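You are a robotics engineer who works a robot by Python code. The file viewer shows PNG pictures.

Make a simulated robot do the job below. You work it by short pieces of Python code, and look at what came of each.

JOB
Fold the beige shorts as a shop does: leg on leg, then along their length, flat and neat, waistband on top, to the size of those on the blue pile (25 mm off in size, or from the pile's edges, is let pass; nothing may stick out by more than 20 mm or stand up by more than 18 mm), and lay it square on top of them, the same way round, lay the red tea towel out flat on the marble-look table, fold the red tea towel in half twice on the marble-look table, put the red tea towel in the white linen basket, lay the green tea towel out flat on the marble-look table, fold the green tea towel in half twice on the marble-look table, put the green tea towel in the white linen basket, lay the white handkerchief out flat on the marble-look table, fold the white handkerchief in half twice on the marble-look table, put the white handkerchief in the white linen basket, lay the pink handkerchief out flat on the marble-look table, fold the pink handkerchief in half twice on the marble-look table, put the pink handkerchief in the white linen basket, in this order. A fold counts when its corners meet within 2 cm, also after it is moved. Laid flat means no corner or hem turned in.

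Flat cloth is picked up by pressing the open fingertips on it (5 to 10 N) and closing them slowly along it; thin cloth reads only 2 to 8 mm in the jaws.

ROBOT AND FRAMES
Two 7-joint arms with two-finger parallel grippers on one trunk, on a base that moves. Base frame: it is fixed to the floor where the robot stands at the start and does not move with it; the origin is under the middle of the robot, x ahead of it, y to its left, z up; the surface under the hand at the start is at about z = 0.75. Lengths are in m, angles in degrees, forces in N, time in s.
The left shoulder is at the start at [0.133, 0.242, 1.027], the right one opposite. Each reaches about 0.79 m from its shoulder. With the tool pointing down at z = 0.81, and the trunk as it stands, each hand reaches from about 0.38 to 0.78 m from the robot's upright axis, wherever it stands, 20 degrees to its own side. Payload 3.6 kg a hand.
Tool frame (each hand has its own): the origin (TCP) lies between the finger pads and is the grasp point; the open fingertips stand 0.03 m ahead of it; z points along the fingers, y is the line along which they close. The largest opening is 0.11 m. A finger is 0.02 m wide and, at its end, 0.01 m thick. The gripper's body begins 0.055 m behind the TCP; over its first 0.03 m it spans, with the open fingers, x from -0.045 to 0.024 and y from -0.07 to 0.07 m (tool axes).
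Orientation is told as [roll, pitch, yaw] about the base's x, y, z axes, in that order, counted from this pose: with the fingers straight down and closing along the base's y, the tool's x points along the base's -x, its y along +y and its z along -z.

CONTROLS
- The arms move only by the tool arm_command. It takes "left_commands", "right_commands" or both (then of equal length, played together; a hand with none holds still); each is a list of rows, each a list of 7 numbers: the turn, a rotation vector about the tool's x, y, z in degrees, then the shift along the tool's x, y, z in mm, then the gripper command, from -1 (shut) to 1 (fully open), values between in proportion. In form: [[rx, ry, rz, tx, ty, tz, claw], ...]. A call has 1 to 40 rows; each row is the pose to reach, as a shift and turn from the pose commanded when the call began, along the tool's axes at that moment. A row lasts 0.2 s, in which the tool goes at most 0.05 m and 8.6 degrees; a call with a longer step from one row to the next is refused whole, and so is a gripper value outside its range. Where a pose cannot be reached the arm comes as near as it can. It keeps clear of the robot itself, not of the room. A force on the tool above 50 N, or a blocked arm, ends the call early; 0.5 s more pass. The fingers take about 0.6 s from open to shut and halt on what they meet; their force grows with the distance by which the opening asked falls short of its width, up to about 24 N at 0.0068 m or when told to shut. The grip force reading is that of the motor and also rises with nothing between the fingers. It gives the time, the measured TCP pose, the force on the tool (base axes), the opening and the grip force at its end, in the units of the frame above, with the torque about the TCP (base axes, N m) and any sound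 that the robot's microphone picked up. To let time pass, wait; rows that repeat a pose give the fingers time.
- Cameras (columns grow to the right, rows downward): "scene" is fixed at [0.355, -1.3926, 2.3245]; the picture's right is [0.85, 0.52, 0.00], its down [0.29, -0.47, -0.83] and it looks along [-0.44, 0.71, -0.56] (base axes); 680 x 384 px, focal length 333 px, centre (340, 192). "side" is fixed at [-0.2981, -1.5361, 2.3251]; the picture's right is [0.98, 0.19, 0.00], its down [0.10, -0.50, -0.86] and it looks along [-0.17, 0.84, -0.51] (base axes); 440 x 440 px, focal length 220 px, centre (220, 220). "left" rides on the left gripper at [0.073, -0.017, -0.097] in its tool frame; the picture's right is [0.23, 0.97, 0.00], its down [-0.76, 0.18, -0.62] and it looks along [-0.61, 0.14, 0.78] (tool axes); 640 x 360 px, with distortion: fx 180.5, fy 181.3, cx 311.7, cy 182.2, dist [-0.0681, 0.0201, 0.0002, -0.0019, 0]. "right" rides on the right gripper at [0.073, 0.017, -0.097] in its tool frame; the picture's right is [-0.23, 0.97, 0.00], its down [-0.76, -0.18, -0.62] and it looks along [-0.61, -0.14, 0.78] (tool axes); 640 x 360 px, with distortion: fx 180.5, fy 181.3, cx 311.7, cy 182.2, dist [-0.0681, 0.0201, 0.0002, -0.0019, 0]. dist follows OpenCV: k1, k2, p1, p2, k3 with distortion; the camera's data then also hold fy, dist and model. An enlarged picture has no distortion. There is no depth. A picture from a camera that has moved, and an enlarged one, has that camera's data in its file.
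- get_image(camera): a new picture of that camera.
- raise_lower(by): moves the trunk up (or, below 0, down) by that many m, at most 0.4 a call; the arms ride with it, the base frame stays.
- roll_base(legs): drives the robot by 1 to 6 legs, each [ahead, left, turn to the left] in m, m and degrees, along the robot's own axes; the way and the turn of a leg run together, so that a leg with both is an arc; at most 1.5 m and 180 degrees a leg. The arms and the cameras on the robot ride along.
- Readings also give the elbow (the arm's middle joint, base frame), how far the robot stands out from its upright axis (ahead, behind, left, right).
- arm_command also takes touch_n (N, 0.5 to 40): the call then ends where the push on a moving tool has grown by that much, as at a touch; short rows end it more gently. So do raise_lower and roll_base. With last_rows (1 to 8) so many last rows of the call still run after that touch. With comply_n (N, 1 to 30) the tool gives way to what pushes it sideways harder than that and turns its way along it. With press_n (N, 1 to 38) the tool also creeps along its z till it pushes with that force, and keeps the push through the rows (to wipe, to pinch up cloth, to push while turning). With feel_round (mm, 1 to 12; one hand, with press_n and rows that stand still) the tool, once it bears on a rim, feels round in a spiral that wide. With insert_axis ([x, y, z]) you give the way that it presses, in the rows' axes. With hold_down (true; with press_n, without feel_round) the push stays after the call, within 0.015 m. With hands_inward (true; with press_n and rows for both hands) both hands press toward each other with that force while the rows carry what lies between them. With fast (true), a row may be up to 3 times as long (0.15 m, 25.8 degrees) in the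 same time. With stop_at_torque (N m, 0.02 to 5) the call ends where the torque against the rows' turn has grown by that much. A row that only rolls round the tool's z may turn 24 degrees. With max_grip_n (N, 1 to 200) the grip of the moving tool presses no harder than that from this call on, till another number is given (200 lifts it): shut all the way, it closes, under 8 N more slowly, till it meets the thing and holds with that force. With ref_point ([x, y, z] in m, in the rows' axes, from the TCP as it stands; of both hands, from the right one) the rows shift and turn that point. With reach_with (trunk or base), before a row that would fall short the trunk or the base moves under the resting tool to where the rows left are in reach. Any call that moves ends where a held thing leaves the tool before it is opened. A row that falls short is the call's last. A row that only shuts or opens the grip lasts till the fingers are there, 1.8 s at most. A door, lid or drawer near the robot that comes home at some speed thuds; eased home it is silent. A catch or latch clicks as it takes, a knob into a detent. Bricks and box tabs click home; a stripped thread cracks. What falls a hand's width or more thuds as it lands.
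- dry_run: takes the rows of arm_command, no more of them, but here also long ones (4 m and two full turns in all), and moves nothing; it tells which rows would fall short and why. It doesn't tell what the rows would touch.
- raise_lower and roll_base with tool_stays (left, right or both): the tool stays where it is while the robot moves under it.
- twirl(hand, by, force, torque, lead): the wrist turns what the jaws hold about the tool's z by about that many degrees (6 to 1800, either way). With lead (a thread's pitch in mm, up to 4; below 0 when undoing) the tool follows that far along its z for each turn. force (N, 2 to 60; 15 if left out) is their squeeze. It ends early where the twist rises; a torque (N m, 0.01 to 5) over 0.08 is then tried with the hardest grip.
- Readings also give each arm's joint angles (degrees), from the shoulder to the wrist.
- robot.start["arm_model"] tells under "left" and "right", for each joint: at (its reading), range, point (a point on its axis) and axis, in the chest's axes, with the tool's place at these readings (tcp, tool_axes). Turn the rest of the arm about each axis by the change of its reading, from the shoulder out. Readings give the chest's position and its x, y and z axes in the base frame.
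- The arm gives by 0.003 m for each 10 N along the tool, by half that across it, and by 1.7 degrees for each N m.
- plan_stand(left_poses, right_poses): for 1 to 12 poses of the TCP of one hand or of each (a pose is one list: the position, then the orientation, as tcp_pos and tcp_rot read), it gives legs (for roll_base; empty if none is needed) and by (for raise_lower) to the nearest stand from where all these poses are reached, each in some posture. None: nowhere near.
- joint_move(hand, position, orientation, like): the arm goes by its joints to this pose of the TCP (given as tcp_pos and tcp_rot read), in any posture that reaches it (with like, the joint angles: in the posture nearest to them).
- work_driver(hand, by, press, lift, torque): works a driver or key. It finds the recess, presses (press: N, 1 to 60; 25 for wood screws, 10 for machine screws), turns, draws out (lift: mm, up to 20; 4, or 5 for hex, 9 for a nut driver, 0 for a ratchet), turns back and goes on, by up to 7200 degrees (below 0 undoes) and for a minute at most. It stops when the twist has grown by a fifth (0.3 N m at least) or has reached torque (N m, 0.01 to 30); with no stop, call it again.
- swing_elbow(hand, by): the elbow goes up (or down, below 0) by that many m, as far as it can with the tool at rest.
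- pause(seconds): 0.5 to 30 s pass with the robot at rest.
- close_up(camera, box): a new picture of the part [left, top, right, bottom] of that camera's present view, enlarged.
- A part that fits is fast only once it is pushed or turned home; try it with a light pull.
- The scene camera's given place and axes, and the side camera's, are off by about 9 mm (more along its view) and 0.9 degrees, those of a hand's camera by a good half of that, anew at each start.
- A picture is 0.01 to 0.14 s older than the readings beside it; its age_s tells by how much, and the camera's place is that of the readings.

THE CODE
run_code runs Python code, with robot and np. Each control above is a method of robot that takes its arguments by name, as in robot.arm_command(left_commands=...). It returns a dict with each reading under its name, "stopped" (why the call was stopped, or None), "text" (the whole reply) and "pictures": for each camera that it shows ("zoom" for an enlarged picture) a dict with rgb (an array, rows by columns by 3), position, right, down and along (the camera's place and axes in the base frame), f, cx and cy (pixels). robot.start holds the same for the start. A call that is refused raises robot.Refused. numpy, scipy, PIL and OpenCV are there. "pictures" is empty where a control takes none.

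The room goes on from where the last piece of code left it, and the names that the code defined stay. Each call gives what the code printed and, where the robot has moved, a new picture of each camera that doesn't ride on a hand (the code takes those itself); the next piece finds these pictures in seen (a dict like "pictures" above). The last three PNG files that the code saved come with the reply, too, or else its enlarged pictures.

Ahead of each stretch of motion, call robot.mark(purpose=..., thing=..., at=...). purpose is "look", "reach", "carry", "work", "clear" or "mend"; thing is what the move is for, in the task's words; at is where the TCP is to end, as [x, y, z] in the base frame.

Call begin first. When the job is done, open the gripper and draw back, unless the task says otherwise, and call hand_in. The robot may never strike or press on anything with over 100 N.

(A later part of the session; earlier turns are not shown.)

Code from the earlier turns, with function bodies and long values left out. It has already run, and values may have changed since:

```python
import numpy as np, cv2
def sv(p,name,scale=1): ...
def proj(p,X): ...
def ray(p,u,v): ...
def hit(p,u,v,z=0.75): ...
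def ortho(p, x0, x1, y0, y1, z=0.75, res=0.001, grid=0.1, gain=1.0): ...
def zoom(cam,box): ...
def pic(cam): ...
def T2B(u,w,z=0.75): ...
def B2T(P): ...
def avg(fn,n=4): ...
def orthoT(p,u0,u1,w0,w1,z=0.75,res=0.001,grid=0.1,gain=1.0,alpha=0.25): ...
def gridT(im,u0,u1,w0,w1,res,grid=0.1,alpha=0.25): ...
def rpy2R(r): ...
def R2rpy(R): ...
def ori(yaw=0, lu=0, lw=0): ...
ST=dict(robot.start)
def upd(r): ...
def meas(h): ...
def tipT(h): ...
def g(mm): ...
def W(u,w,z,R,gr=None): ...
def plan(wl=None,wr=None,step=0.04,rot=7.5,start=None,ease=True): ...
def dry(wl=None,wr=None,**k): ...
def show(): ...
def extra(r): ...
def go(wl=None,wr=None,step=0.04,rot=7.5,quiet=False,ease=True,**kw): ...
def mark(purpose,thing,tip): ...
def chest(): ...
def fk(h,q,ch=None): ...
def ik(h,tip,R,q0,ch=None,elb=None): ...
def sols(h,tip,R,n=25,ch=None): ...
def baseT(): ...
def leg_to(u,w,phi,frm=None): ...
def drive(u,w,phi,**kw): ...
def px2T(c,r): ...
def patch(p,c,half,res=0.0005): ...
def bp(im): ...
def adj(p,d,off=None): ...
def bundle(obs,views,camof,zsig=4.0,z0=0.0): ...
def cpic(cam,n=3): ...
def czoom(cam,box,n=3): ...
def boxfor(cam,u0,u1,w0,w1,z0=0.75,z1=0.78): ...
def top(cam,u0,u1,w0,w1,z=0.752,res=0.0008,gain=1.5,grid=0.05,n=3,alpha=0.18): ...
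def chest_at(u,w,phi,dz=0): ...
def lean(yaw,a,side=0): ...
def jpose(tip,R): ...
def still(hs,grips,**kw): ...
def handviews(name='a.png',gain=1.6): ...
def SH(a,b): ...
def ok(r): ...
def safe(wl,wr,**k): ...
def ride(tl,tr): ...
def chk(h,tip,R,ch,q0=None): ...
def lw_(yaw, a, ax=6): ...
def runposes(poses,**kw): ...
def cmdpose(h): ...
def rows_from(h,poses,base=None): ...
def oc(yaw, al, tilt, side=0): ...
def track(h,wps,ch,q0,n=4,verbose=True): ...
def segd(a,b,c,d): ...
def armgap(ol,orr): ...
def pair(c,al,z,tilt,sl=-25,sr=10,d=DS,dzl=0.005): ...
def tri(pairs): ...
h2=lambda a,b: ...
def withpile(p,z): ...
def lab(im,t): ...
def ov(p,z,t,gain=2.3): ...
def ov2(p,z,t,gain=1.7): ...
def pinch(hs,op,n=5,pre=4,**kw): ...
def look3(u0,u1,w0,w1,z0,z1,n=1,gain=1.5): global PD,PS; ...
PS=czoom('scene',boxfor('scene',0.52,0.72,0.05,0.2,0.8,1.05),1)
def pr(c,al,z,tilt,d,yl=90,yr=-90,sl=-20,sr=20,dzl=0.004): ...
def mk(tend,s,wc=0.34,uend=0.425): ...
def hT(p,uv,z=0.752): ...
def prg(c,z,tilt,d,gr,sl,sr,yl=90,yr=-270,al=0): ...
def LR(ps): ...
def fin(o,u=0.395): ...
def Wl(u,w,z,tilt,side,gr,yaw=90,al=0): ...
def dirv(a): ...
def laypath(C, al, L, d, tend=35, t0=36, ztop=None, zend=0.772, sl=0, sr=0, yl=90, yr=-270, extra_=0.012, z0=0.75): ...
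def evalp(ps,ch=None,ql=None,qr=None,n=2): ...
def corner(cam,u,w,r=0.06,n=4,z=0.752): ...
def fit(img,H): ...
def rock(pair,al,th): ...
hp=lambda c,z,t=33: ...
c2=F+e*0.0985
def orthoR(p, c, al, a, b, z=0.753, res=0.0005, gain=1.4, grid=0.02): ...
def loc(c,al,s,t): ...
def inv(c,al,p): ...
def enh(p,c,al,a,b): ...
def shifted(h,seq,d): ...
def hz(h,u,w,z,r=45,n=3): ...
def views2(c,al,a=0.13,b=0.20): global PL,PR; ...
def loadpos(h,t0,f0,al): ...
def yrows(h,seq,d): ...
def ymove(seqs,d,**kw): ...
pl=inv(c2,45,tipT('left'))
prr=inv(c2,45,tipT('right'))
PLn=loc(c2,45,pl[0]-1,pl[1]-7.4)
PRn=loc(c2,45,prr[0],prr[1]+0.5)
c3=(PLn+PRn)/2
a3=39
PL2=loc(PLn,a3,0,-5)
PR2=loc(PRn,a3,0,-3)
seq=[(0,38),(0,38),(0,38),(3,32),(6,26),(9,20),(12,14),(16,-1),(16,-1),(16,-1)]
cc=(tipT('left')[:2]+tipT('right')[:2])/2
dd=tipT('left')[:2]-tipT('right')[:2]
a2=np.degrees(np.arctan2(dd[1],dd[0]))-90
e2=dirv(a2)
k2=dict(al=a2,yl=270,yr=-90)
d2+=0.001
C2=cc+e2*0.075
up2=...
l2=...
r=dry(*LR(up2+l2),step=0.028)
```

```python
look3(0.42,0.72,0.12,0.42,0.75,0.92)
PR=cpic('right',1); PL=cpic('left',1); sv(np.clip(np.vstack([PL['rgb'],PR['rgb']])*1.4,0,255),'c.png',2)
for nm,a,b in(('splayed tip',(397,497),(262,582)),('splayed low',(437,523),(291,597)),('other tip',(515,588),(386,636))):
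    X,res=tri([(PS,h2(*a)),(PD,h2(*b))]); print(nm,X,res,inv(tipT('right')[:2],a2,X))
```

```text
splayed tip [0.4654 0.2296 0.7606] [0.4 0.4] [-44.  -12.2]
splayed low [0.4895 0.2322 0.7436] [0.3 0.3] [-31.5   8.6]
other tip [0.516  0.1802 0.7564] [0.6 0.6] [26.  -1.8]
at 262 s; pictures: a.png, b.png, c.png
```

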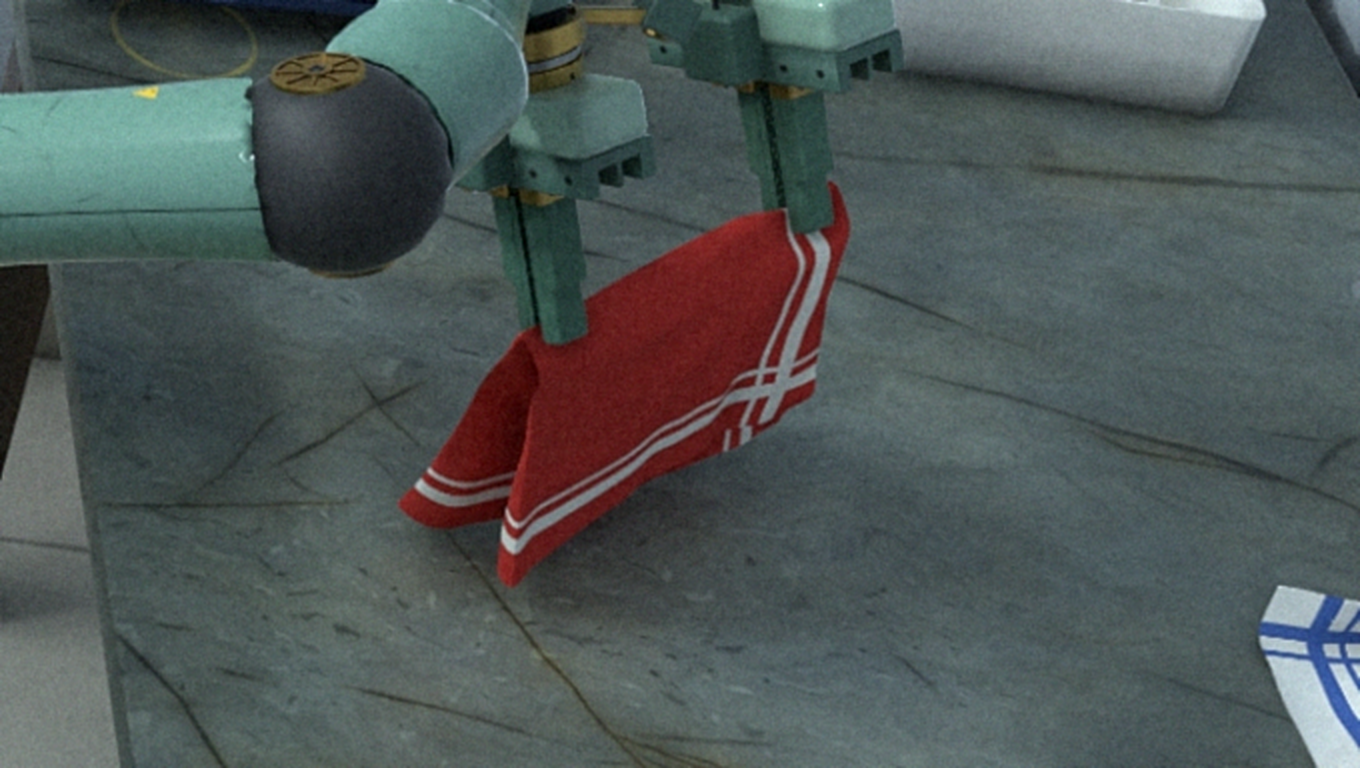

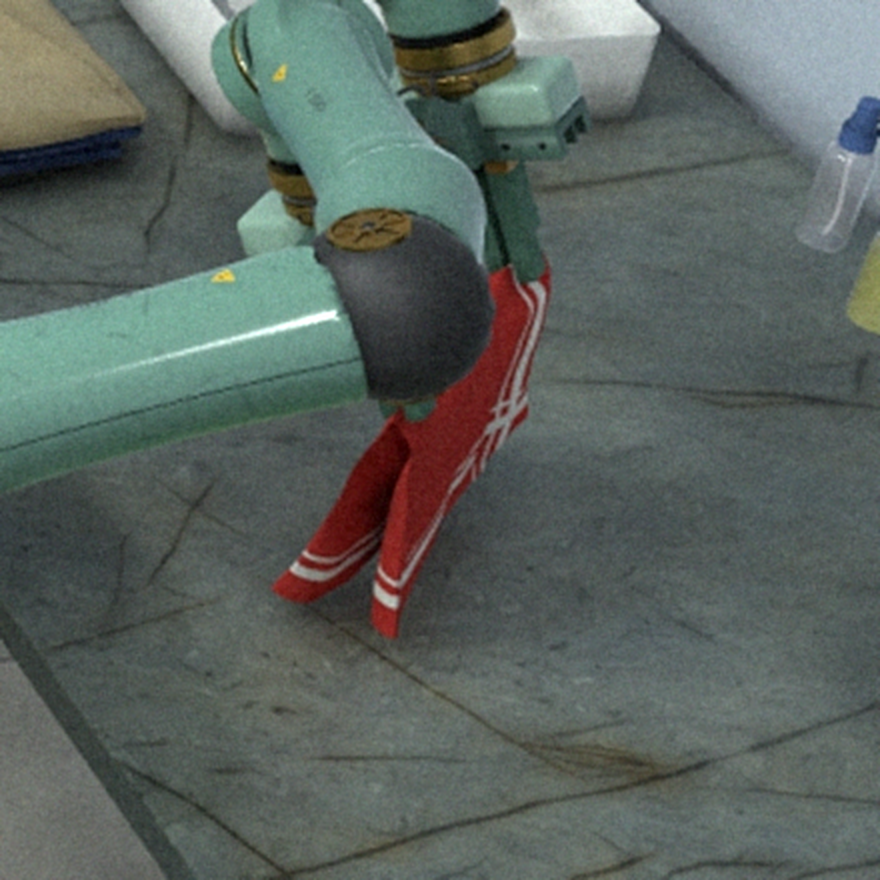

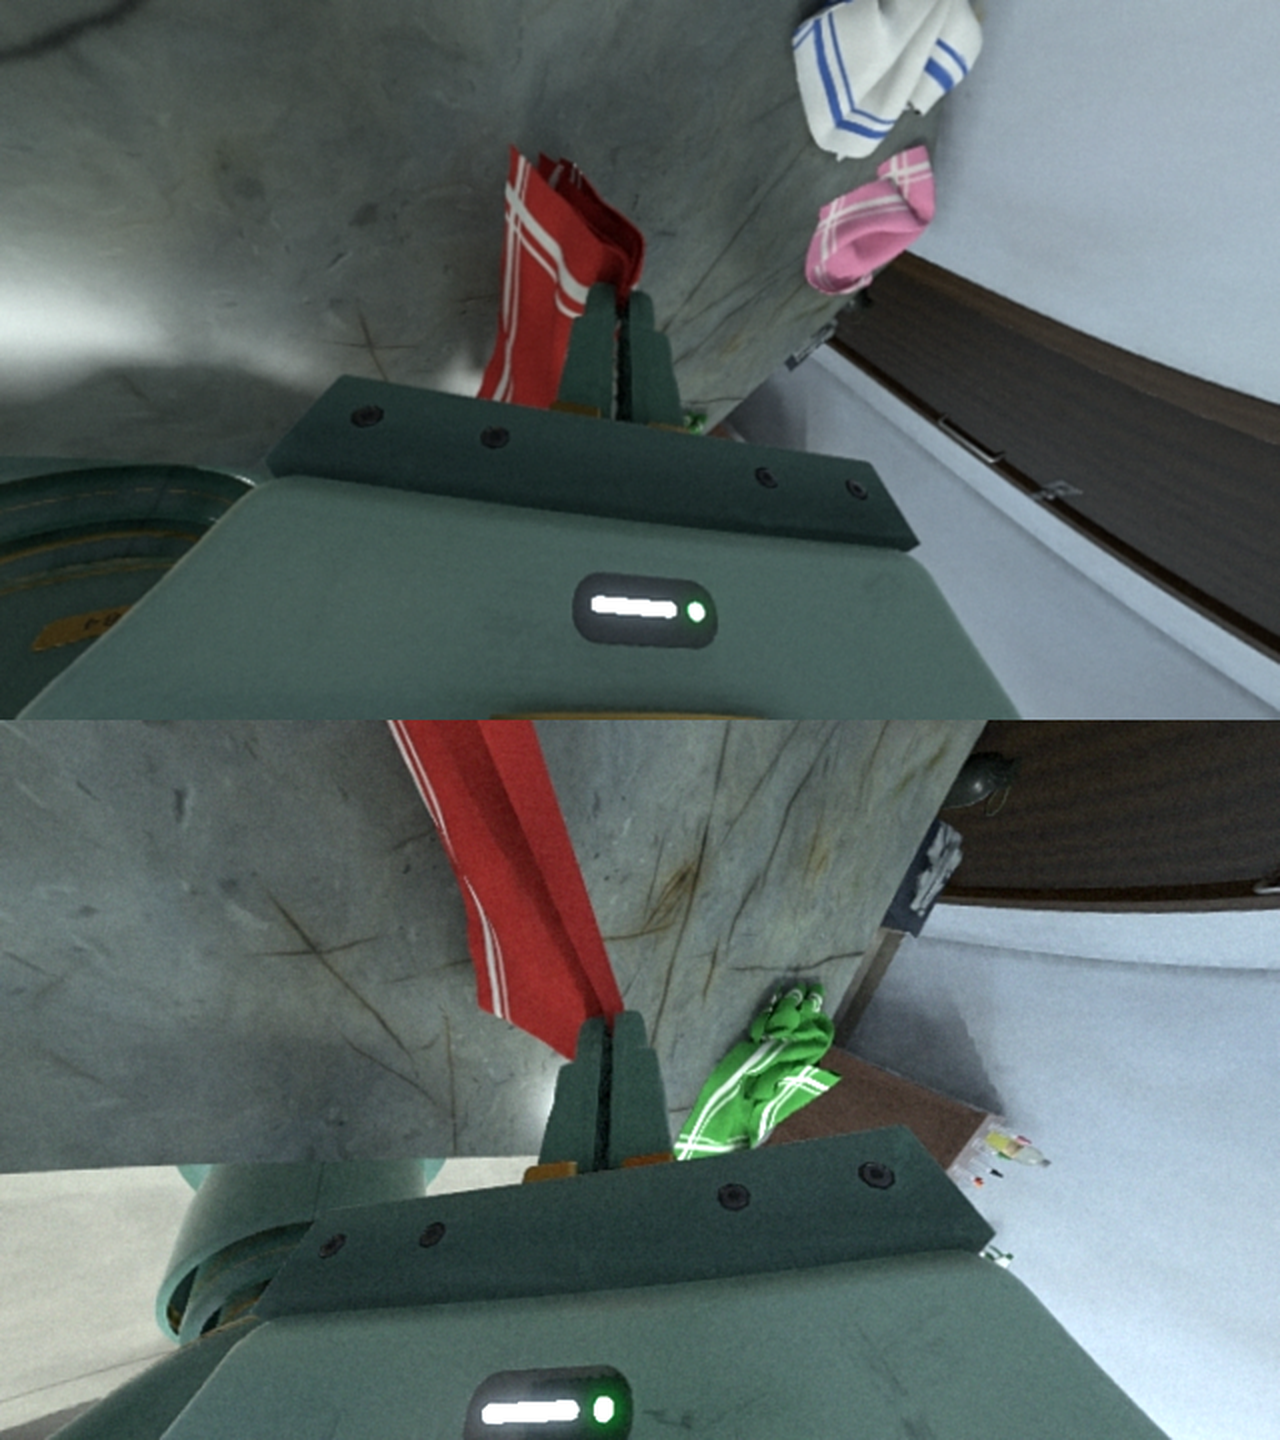

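```python
C2b=C2+e2*0.035
l2a=[prg(C2b,0.915,46,d2,-1,0,0,**k2),prg(C2b-e2*0.015,0.895,50,d2,-1,0,0,**k2),prg(C2b-e2*0.055,0.882,50,d2,-1,0,0,**k2),prg(C2b-e2*0.095,0.864,48,d2,-1,0,0,**k2)]
l2b=[prg(C2b-e2*0.14,0.826,45,d2,-1,0,0,**k2),prg(C2b-e2*0.18,0.787,42,d2,-1,0,0,**k2),prg(C2b-e2*0.198,0.771,40,d2,-1,0,0,**k2)]
r=dry(*LR(l2a+l2b),step=0.028)
if ok(r):
    mark('work','red tea towel: second fold',(*(C2b-e2*0.198),0.771))
    go(*LR(l2a),step=0.028)
    look3(0.42,0.72,0.12,0.42,0.75,0.92)
    sv(np.clip(np.vstack([cpic('left',1)['rgb'],cpic('right',1)['rgb']])*1.4,0,255),'c.png',1.5)
```

```text
dry 13 rows: every row is in reach
  >> left joints allow a turn about the tool's z of: [260.0, -120.0] | right joints allow a turn about the tool's z of: [170.0, -200.0]
left tip [0.5983 0.3534 0.8681] rot [48.1, 0.3, -122.6] F [0.9, 0.8, -0.9] w 0.0036 gf 24.3 elb [0.314 0.687 0.924] q [84.9, 24.9, -56.7, 89.3, -134.9, 73.9, 70.4]
right tip [0.4649 0.2513 0.8643] rot [47.8, 0.1, -122.6] F [0.3, -0.3, -0.8] w 0.0022 gf 23.9 elb [0.33  0.123 1.14 ] q [132.3, -0.5, -116.9, 99.1, -140.6, 125.5, 11.4]
t 264.4 base [-0.094  0.338] 0.0 chest [0.021 0.336 1.032] stopped None
at 265 s; pictures: scene, side, a.png, b.png, c.png
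```

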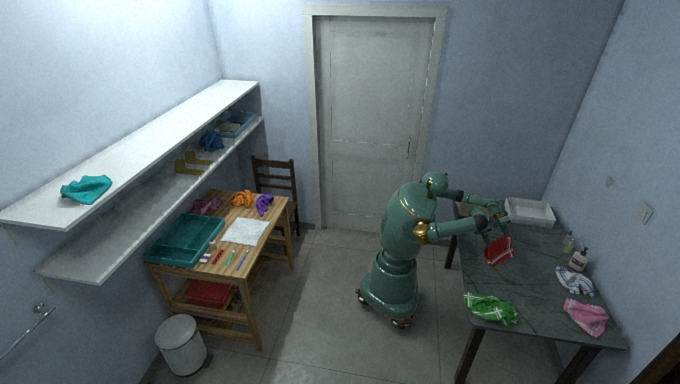

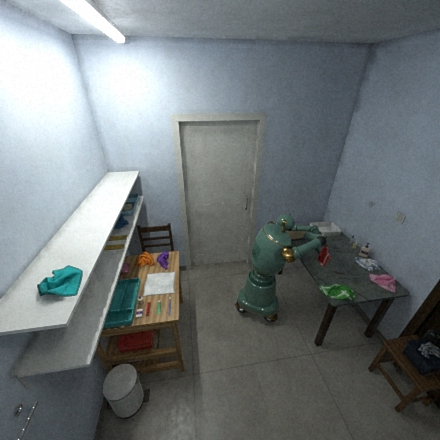

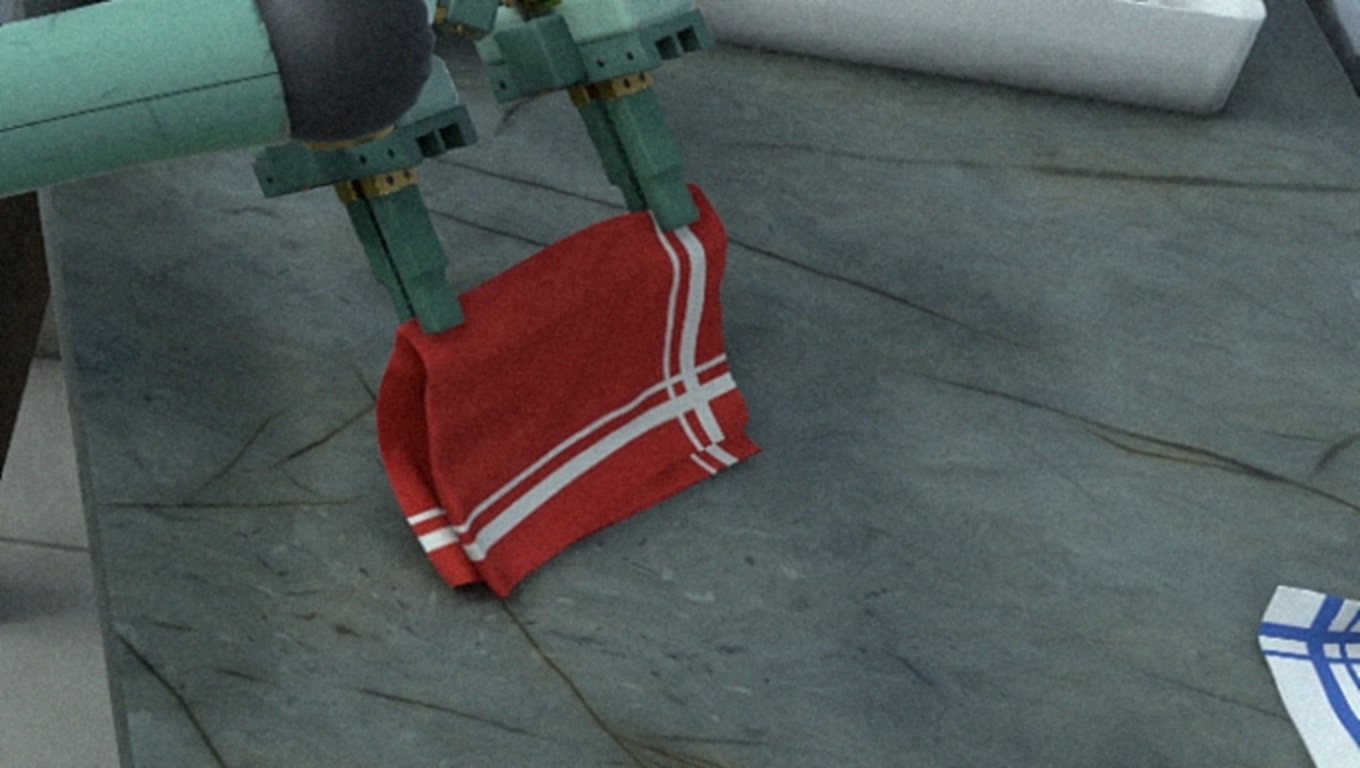

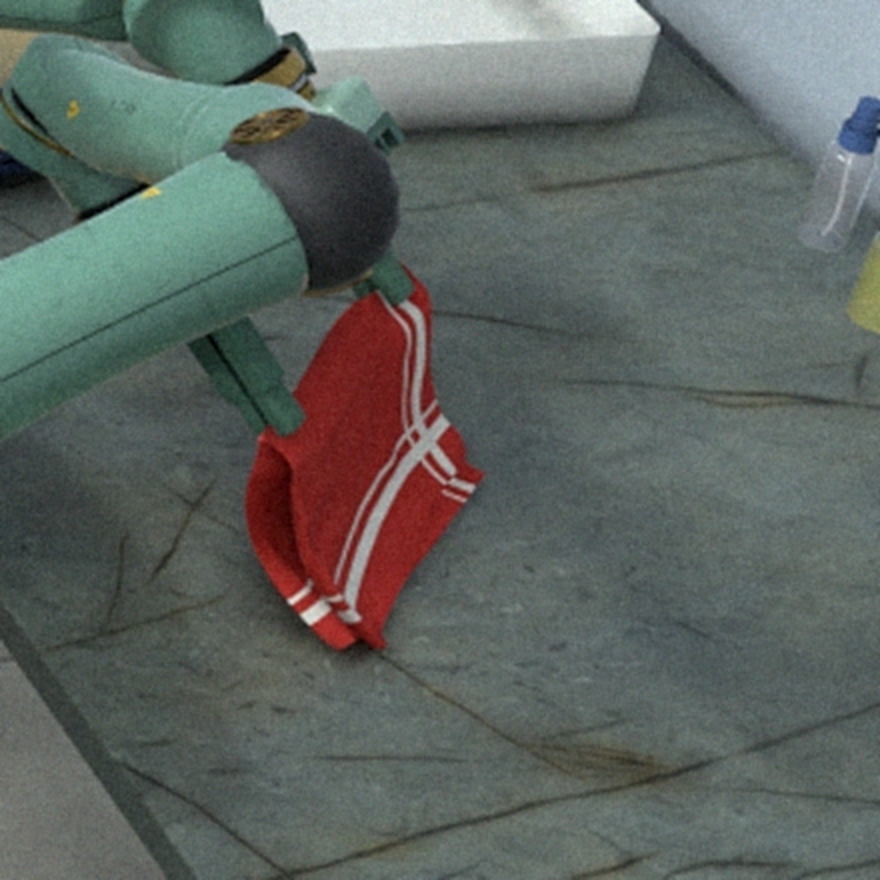

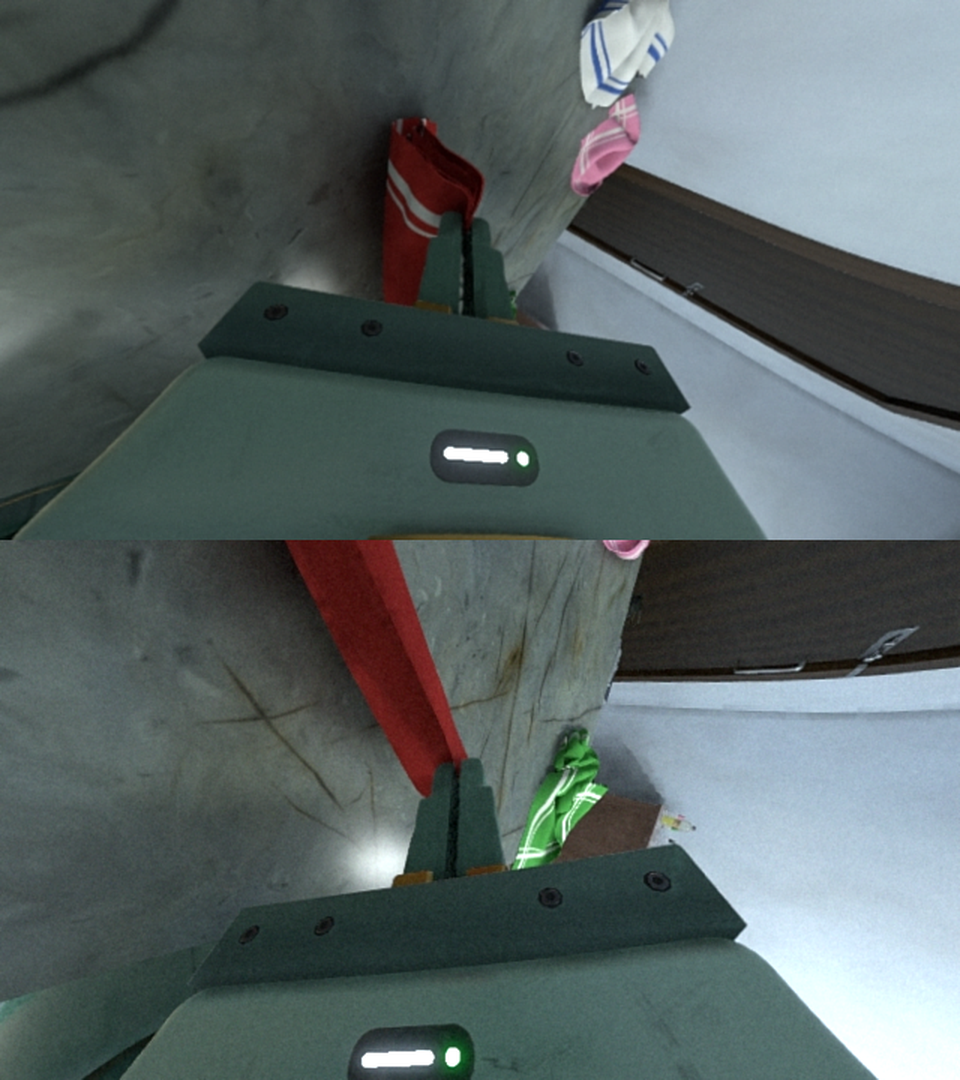

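```python
l2b=[prg(C2b-e2*0.135,0.828,42,d2,-1,0,0,**k2),prg(C2b-e2*0.173,0.788,37,d2,-1,0,0,**k2),prg(C2b-e2*0.19,0.771,35,d2,-1,0,0,**k2)]
F2=C2b-e2*0.19
rel2=[prg(F2-e2*0.002,0.772,34,d2,g(18),0,0,**k2),prg(F2-e2*0.022,0.775,24,d2,g(20),0,0,**k2),prg(F2-e2*0.022,0.82,12,d2,g(28),0,0,**k2)]
A,B=LR(l2b+rel2); ol=track('left',A,chest(),ST['left_joint angles'])
```

```text
l [0.57 0.38 0.83] [  83.   30.  -59.   93. -135.   77.   70.] e0.000 0 elb [0.3  0.71 0.92] wr [0.49 0.5  1.  ]
  l [0.55 0.41 0.79] [  80.   35.  -61.   97. -135.   79.   69.] e0.000 0 elb [0.28 0.73 0.91] wr [0.47 0.52 0.97]
  l [0.54 0.43 0.78] [  79.   37.  -62.   99. -135.   79.   69.] e0.000 0 elb [0.28 0.74 0.91] wr [0.46 0.53 0.96]
  l [0.54 0.43 0.78] [  80.   37.  -63.   99. -135.   80.   69.] e0.000 0 elb [0.28 0.74 0.91] wr [0.47 0.53 0.96]
  l [0.53 0.45 0.78] [  87.   36.  -68.   97. -135.   91.   66.] e0.000 0 elb [0.29 0.74 0.94] wr [0.47 0.52 0.98]
  l [0.53 0.45 0.82] [ 100.   29.  -75.   88. -133.  107.   60.] e0.000 0 elb [0.32 0.71 0.99] wr [0.5  0.48 1.04]
at 265 s; pictures: none, as the robot has not moved
```

```python
r=safe(*LR(l2b),step=0.026,quiet=True)
A,B=LR(rel2)
pk=F2-dirv(a2+90)*0.11+e2*0.065; print(pk)
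A+=[Wl(0.50,0.42,0.88,5,0,g(30),yaw=180),Wl(0.42,0.31,0.88,8,0,g(30),yaw=90,al=a2+90)]
B+=[Wl(0.38,0.17,0.90,8,0,g(30),yaw=-135),Wl(0.34,0.02,0.94,12,0,g(36),yaw=-120)]
mark('clear','red tea towel',(0.42,0.31,0.88))
r=safe(A,B,step=[0.02,0.02,0.035,0.04,0.04])
look3(0.35,0.72,0.15,0.52,0.75,0.8,n=2)
c4=F2+e2*0.06; a4=a2+90
sv(np.hstack([orthoR(PS,c4,a4,0.15,0.11),orthoR(cpic('left',2),c4,a4,0.15,0.11)]),'c.png',1.5)
```

```text
dry 7 rows: every row is in reach
  >> left joints allow a turn about the tool's z of: [260.0, -120.0] | right joints allow a turn about the tool's z of: [160.0, -210.0]
[0.42609183 0.25924706]
dry 17 rows: every row is in reach
  >> left joints allow a turn about the tool's z of: [170.0, -200.0] | right joints allow a turn about the tool's z of: [220.0, -130.0]
left tip [0.4193 0.3096 0.8785] rot [-8.4, 0.2, 147.3] F [-0.4, 0.3, -0.4] w 0.0307 gf 0.0 elb [0.344 0.576 1.097] q [121.6, 5.1, -92.1, 91.5, -121.8, 114.1, -4.5]
right tip [0.3394 0.0194 0.9393] rot [10.2, 5.9, -99.7] F [0.3, 0.2, -0.2] w 0.0342 gf 0.0 elb [ 0.129 -0.202  1.07 ] q [134.0, 76.8, -88.6, 132.6, -119.8, 122.2, -45.2]
t 270.3 base [-0.094  0.338] 0.0 chest [0.02  0.336 1.033] stopped None
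at 270 s; pictures: scene, side, a.png, b.png, c.png
```

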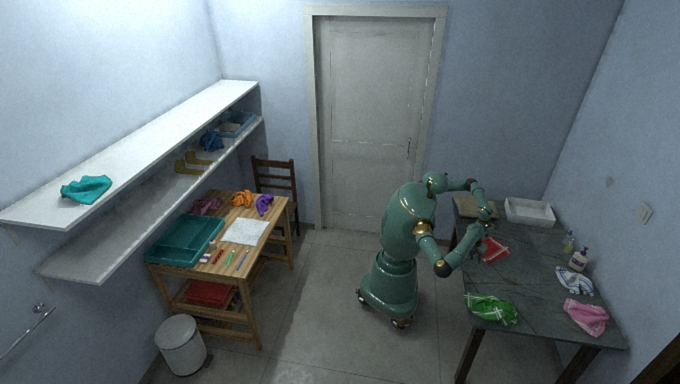

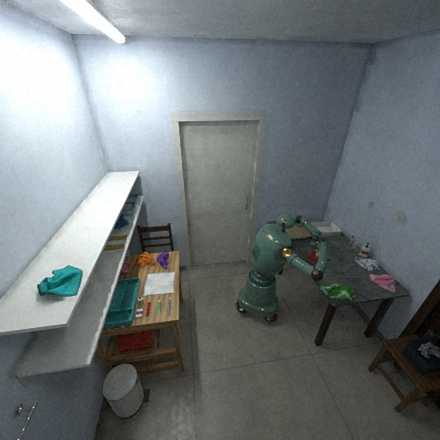

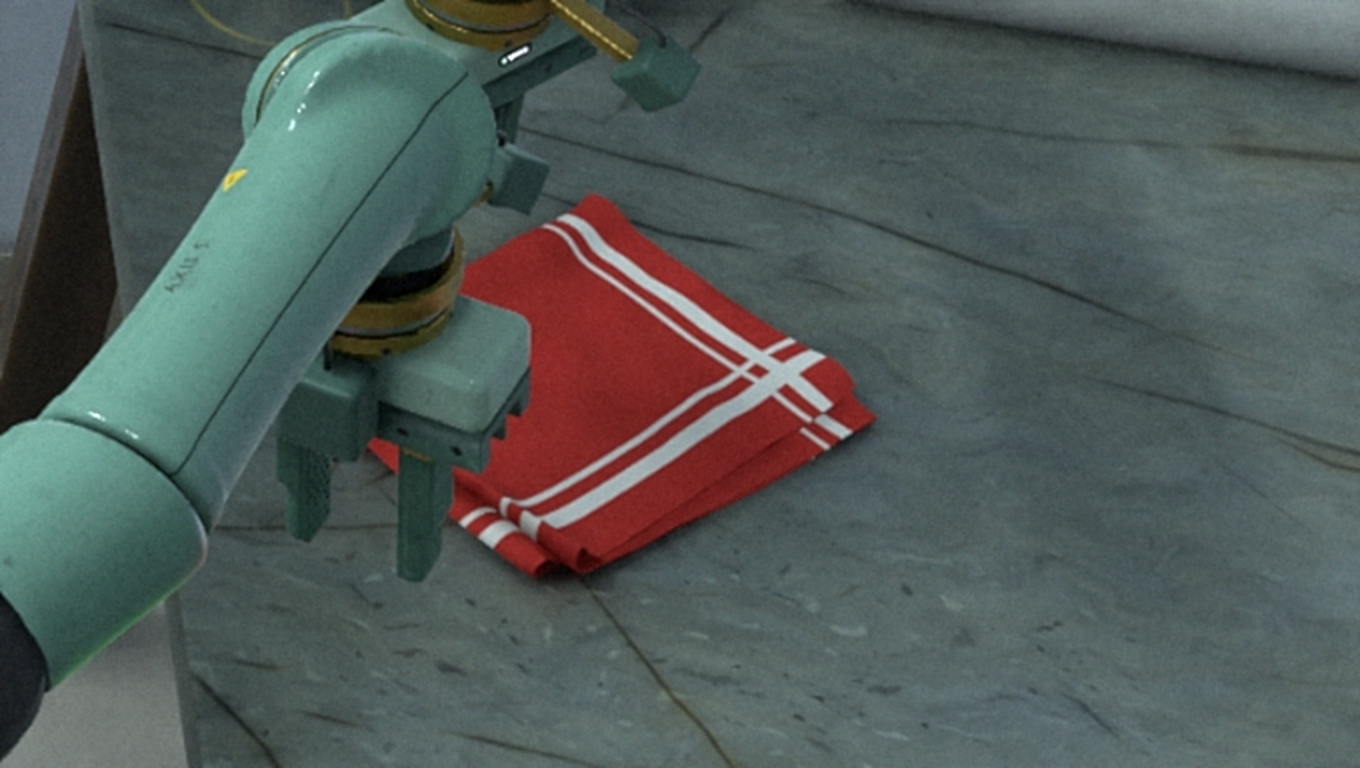

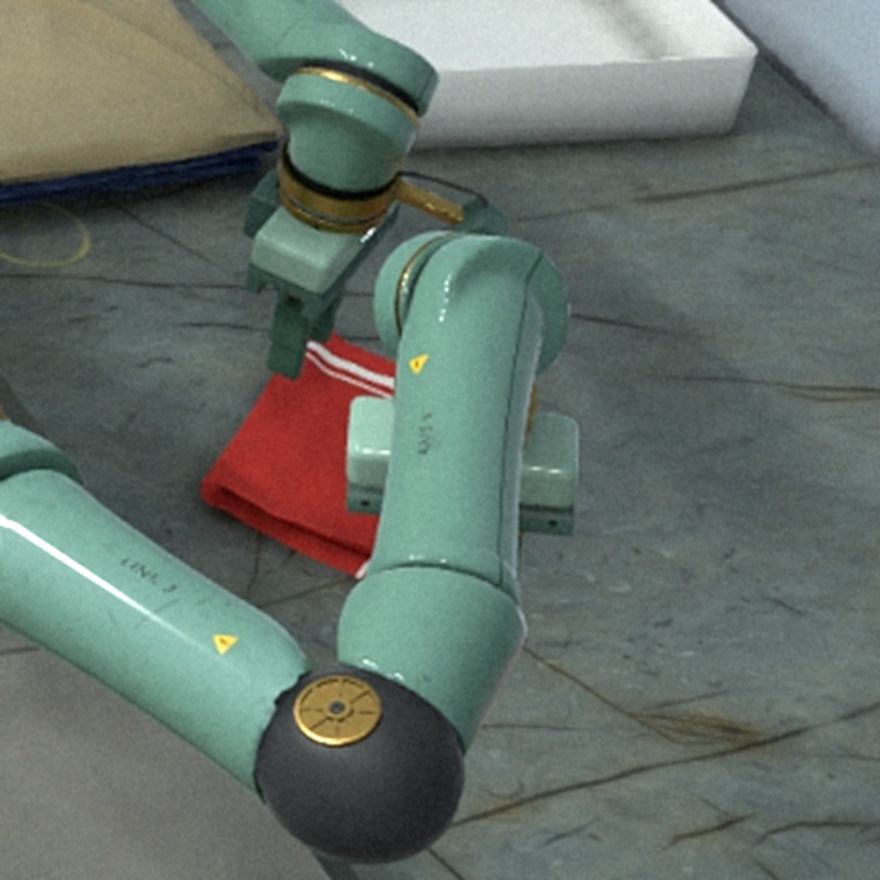

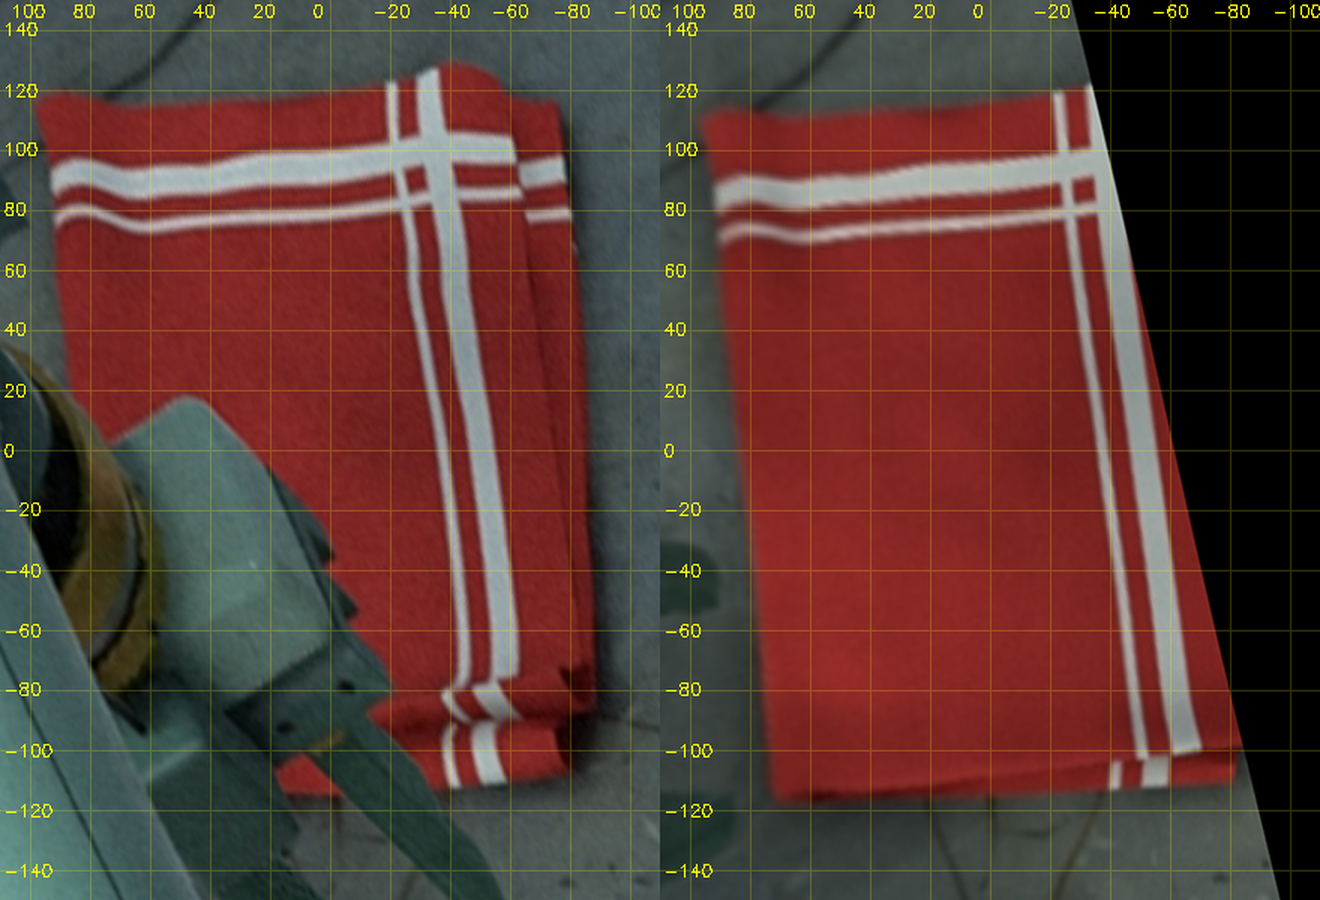

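```python
pc=loc(c4,a4,95,-70)
ps=czoom('scene',boxfor('scene',pc[0]-0.04,pc[0]+0.04,pc[1]-0.04,pc[1]+0.04,0.75,0.76),8)
sv(np.clip(ps['rgb']*2.0,0,255),'a.png',2)
sv(orthoR(ps,pc,a4,0.05,0.05,res=0.000125,gain=2.0,grid=0.01),'b.png',1)
sv(np.clip(np.vstack([cpic('left',1)['rgb'],cpic('right',1)['rgb']])*1.4,0,255),'c.png',1.5)
```

```text
at 270 s; pictures: a.png, b.png, c.png
```

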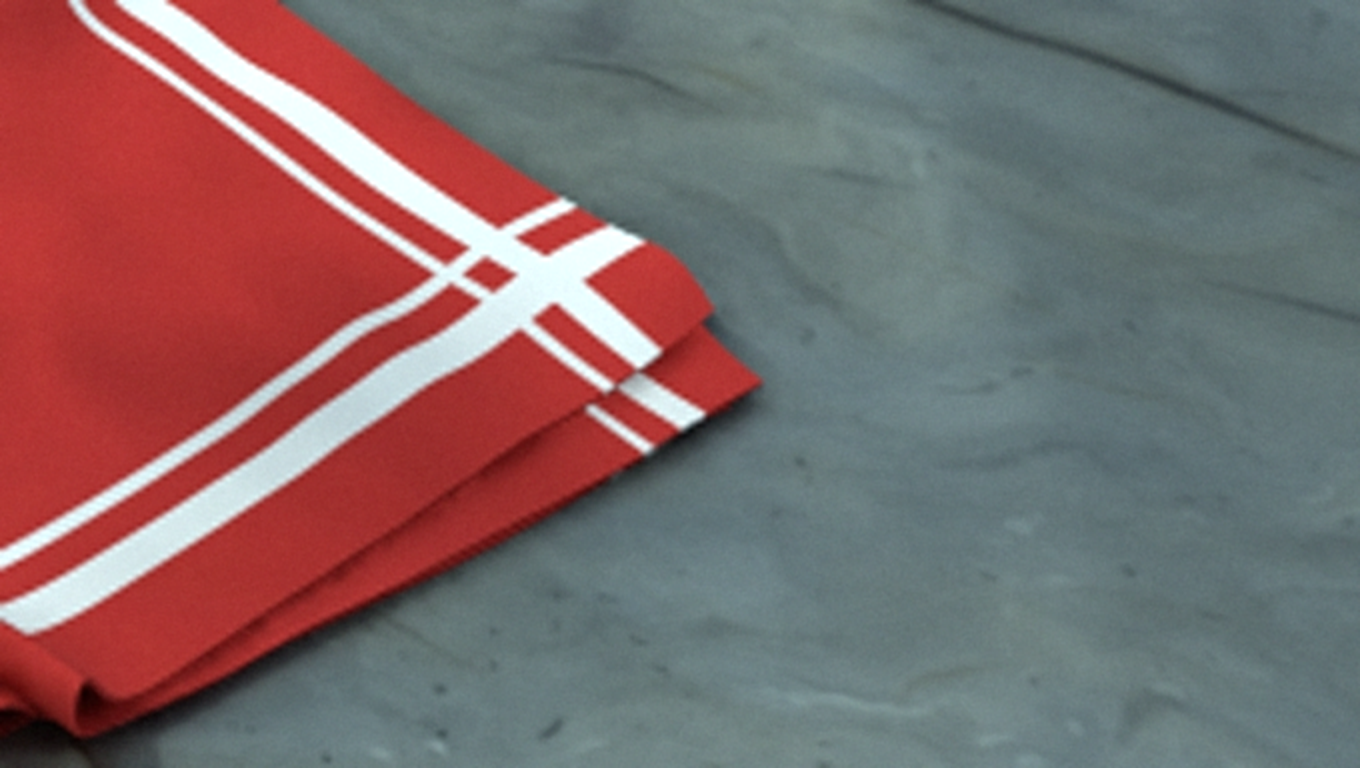

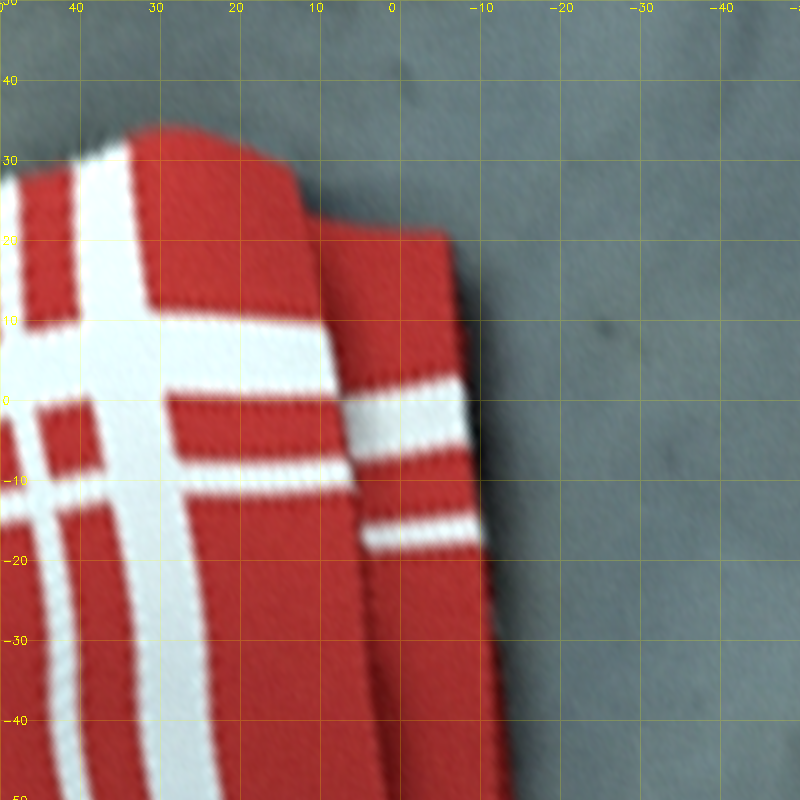

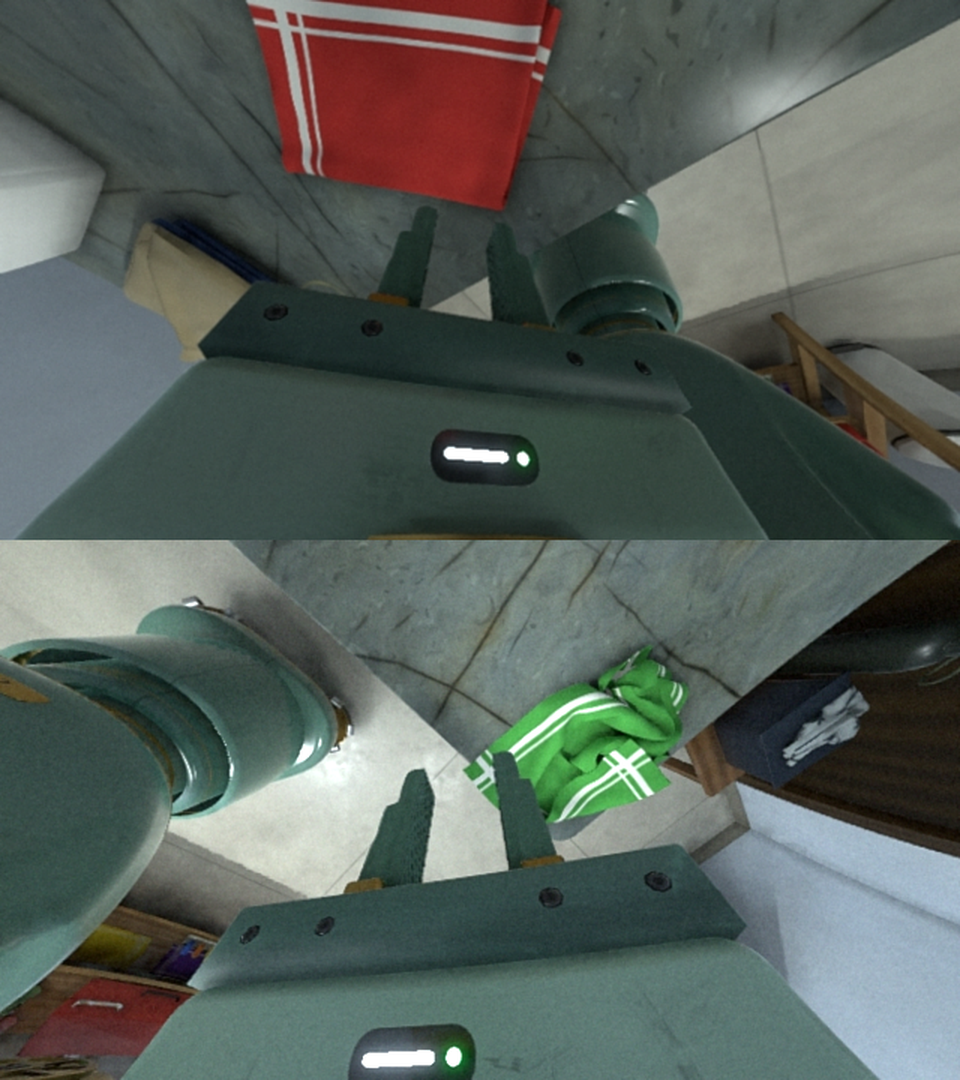

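```python
pt=loc(c4,a4,-97,-62); print(pt)
wl=[Wl(0.45,0.42,0.93,8,-15,g(30),yaw=110),Wl(0.50,0.50,0.98,5,-45,g(30),yaw=95),Wl(0.52,0.52,1.0,0,-60,g(30),yaw=90)]
wr=[Wl(0.37,0.06,0.92,8,0,g(30),yaw=-160),Wl(0.43,0.16,0.86,8,5,g(28),yaw=-210),Wl(*pt,0.797,10,8,g(27),yaw=-270,al=42)]
mark('mend','red tea towel: open the second fold again',(*pt,0.765))
r=safe(wl,wr)
PR=cpic('right',2); a=hz('right',*pt,0.765,r=60); sv(np.clip(a['rgb']*1.8,0,255),'a.png',2)
ps=czoom('scene',boxfor('scene',pt[0]-0.05,pt[0]+0.05,pt[1]-0.05,pt[1]+0.05,0.75,0.79),4); sv(np.clip(ps['rgb']*1.8,0,255),'b.png',2)
sv(orthoR(PR,c4,a4,0.15,0.11,gain=1.3),'c.png',1.5)
```

```text
[0.47094801 0.22175142]
dry 16 rows: every row is in reach
  >> left joints allow a turn about the tool's z of: [80.0, -270.0] | right joints allow a turn about the tool's z of: [120.0, -260.0]
left tip [0.5214 0.5198 1.0007] rot [0.5, 59.9, 110.4] F [1.3, 0.2, -1.0] w 0.0307 gf 0.0 elb [0.263 0.797 1.016] q [102.3, 49.2, -63.4, 76.5, -75.9, 96.7, -89.0]
right tip [0.4716 0.2226 0.7978] rot [-10.0, -8.0, 153.3] F [0.0, 0.3, -0.2] w 0.0281 gf 0.0 elb [ 0.304 -0.064  0.977] q [96.2, 35.6, -76.1, 99.4, -127.2, 104.0, 76.9]
t 273.9 base [-0.094  0.338] 0.0 chest [0.02  0.336 1.033] stopped None
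at 274 s; pictures: scene, side, a.png, b.png, c.png
```

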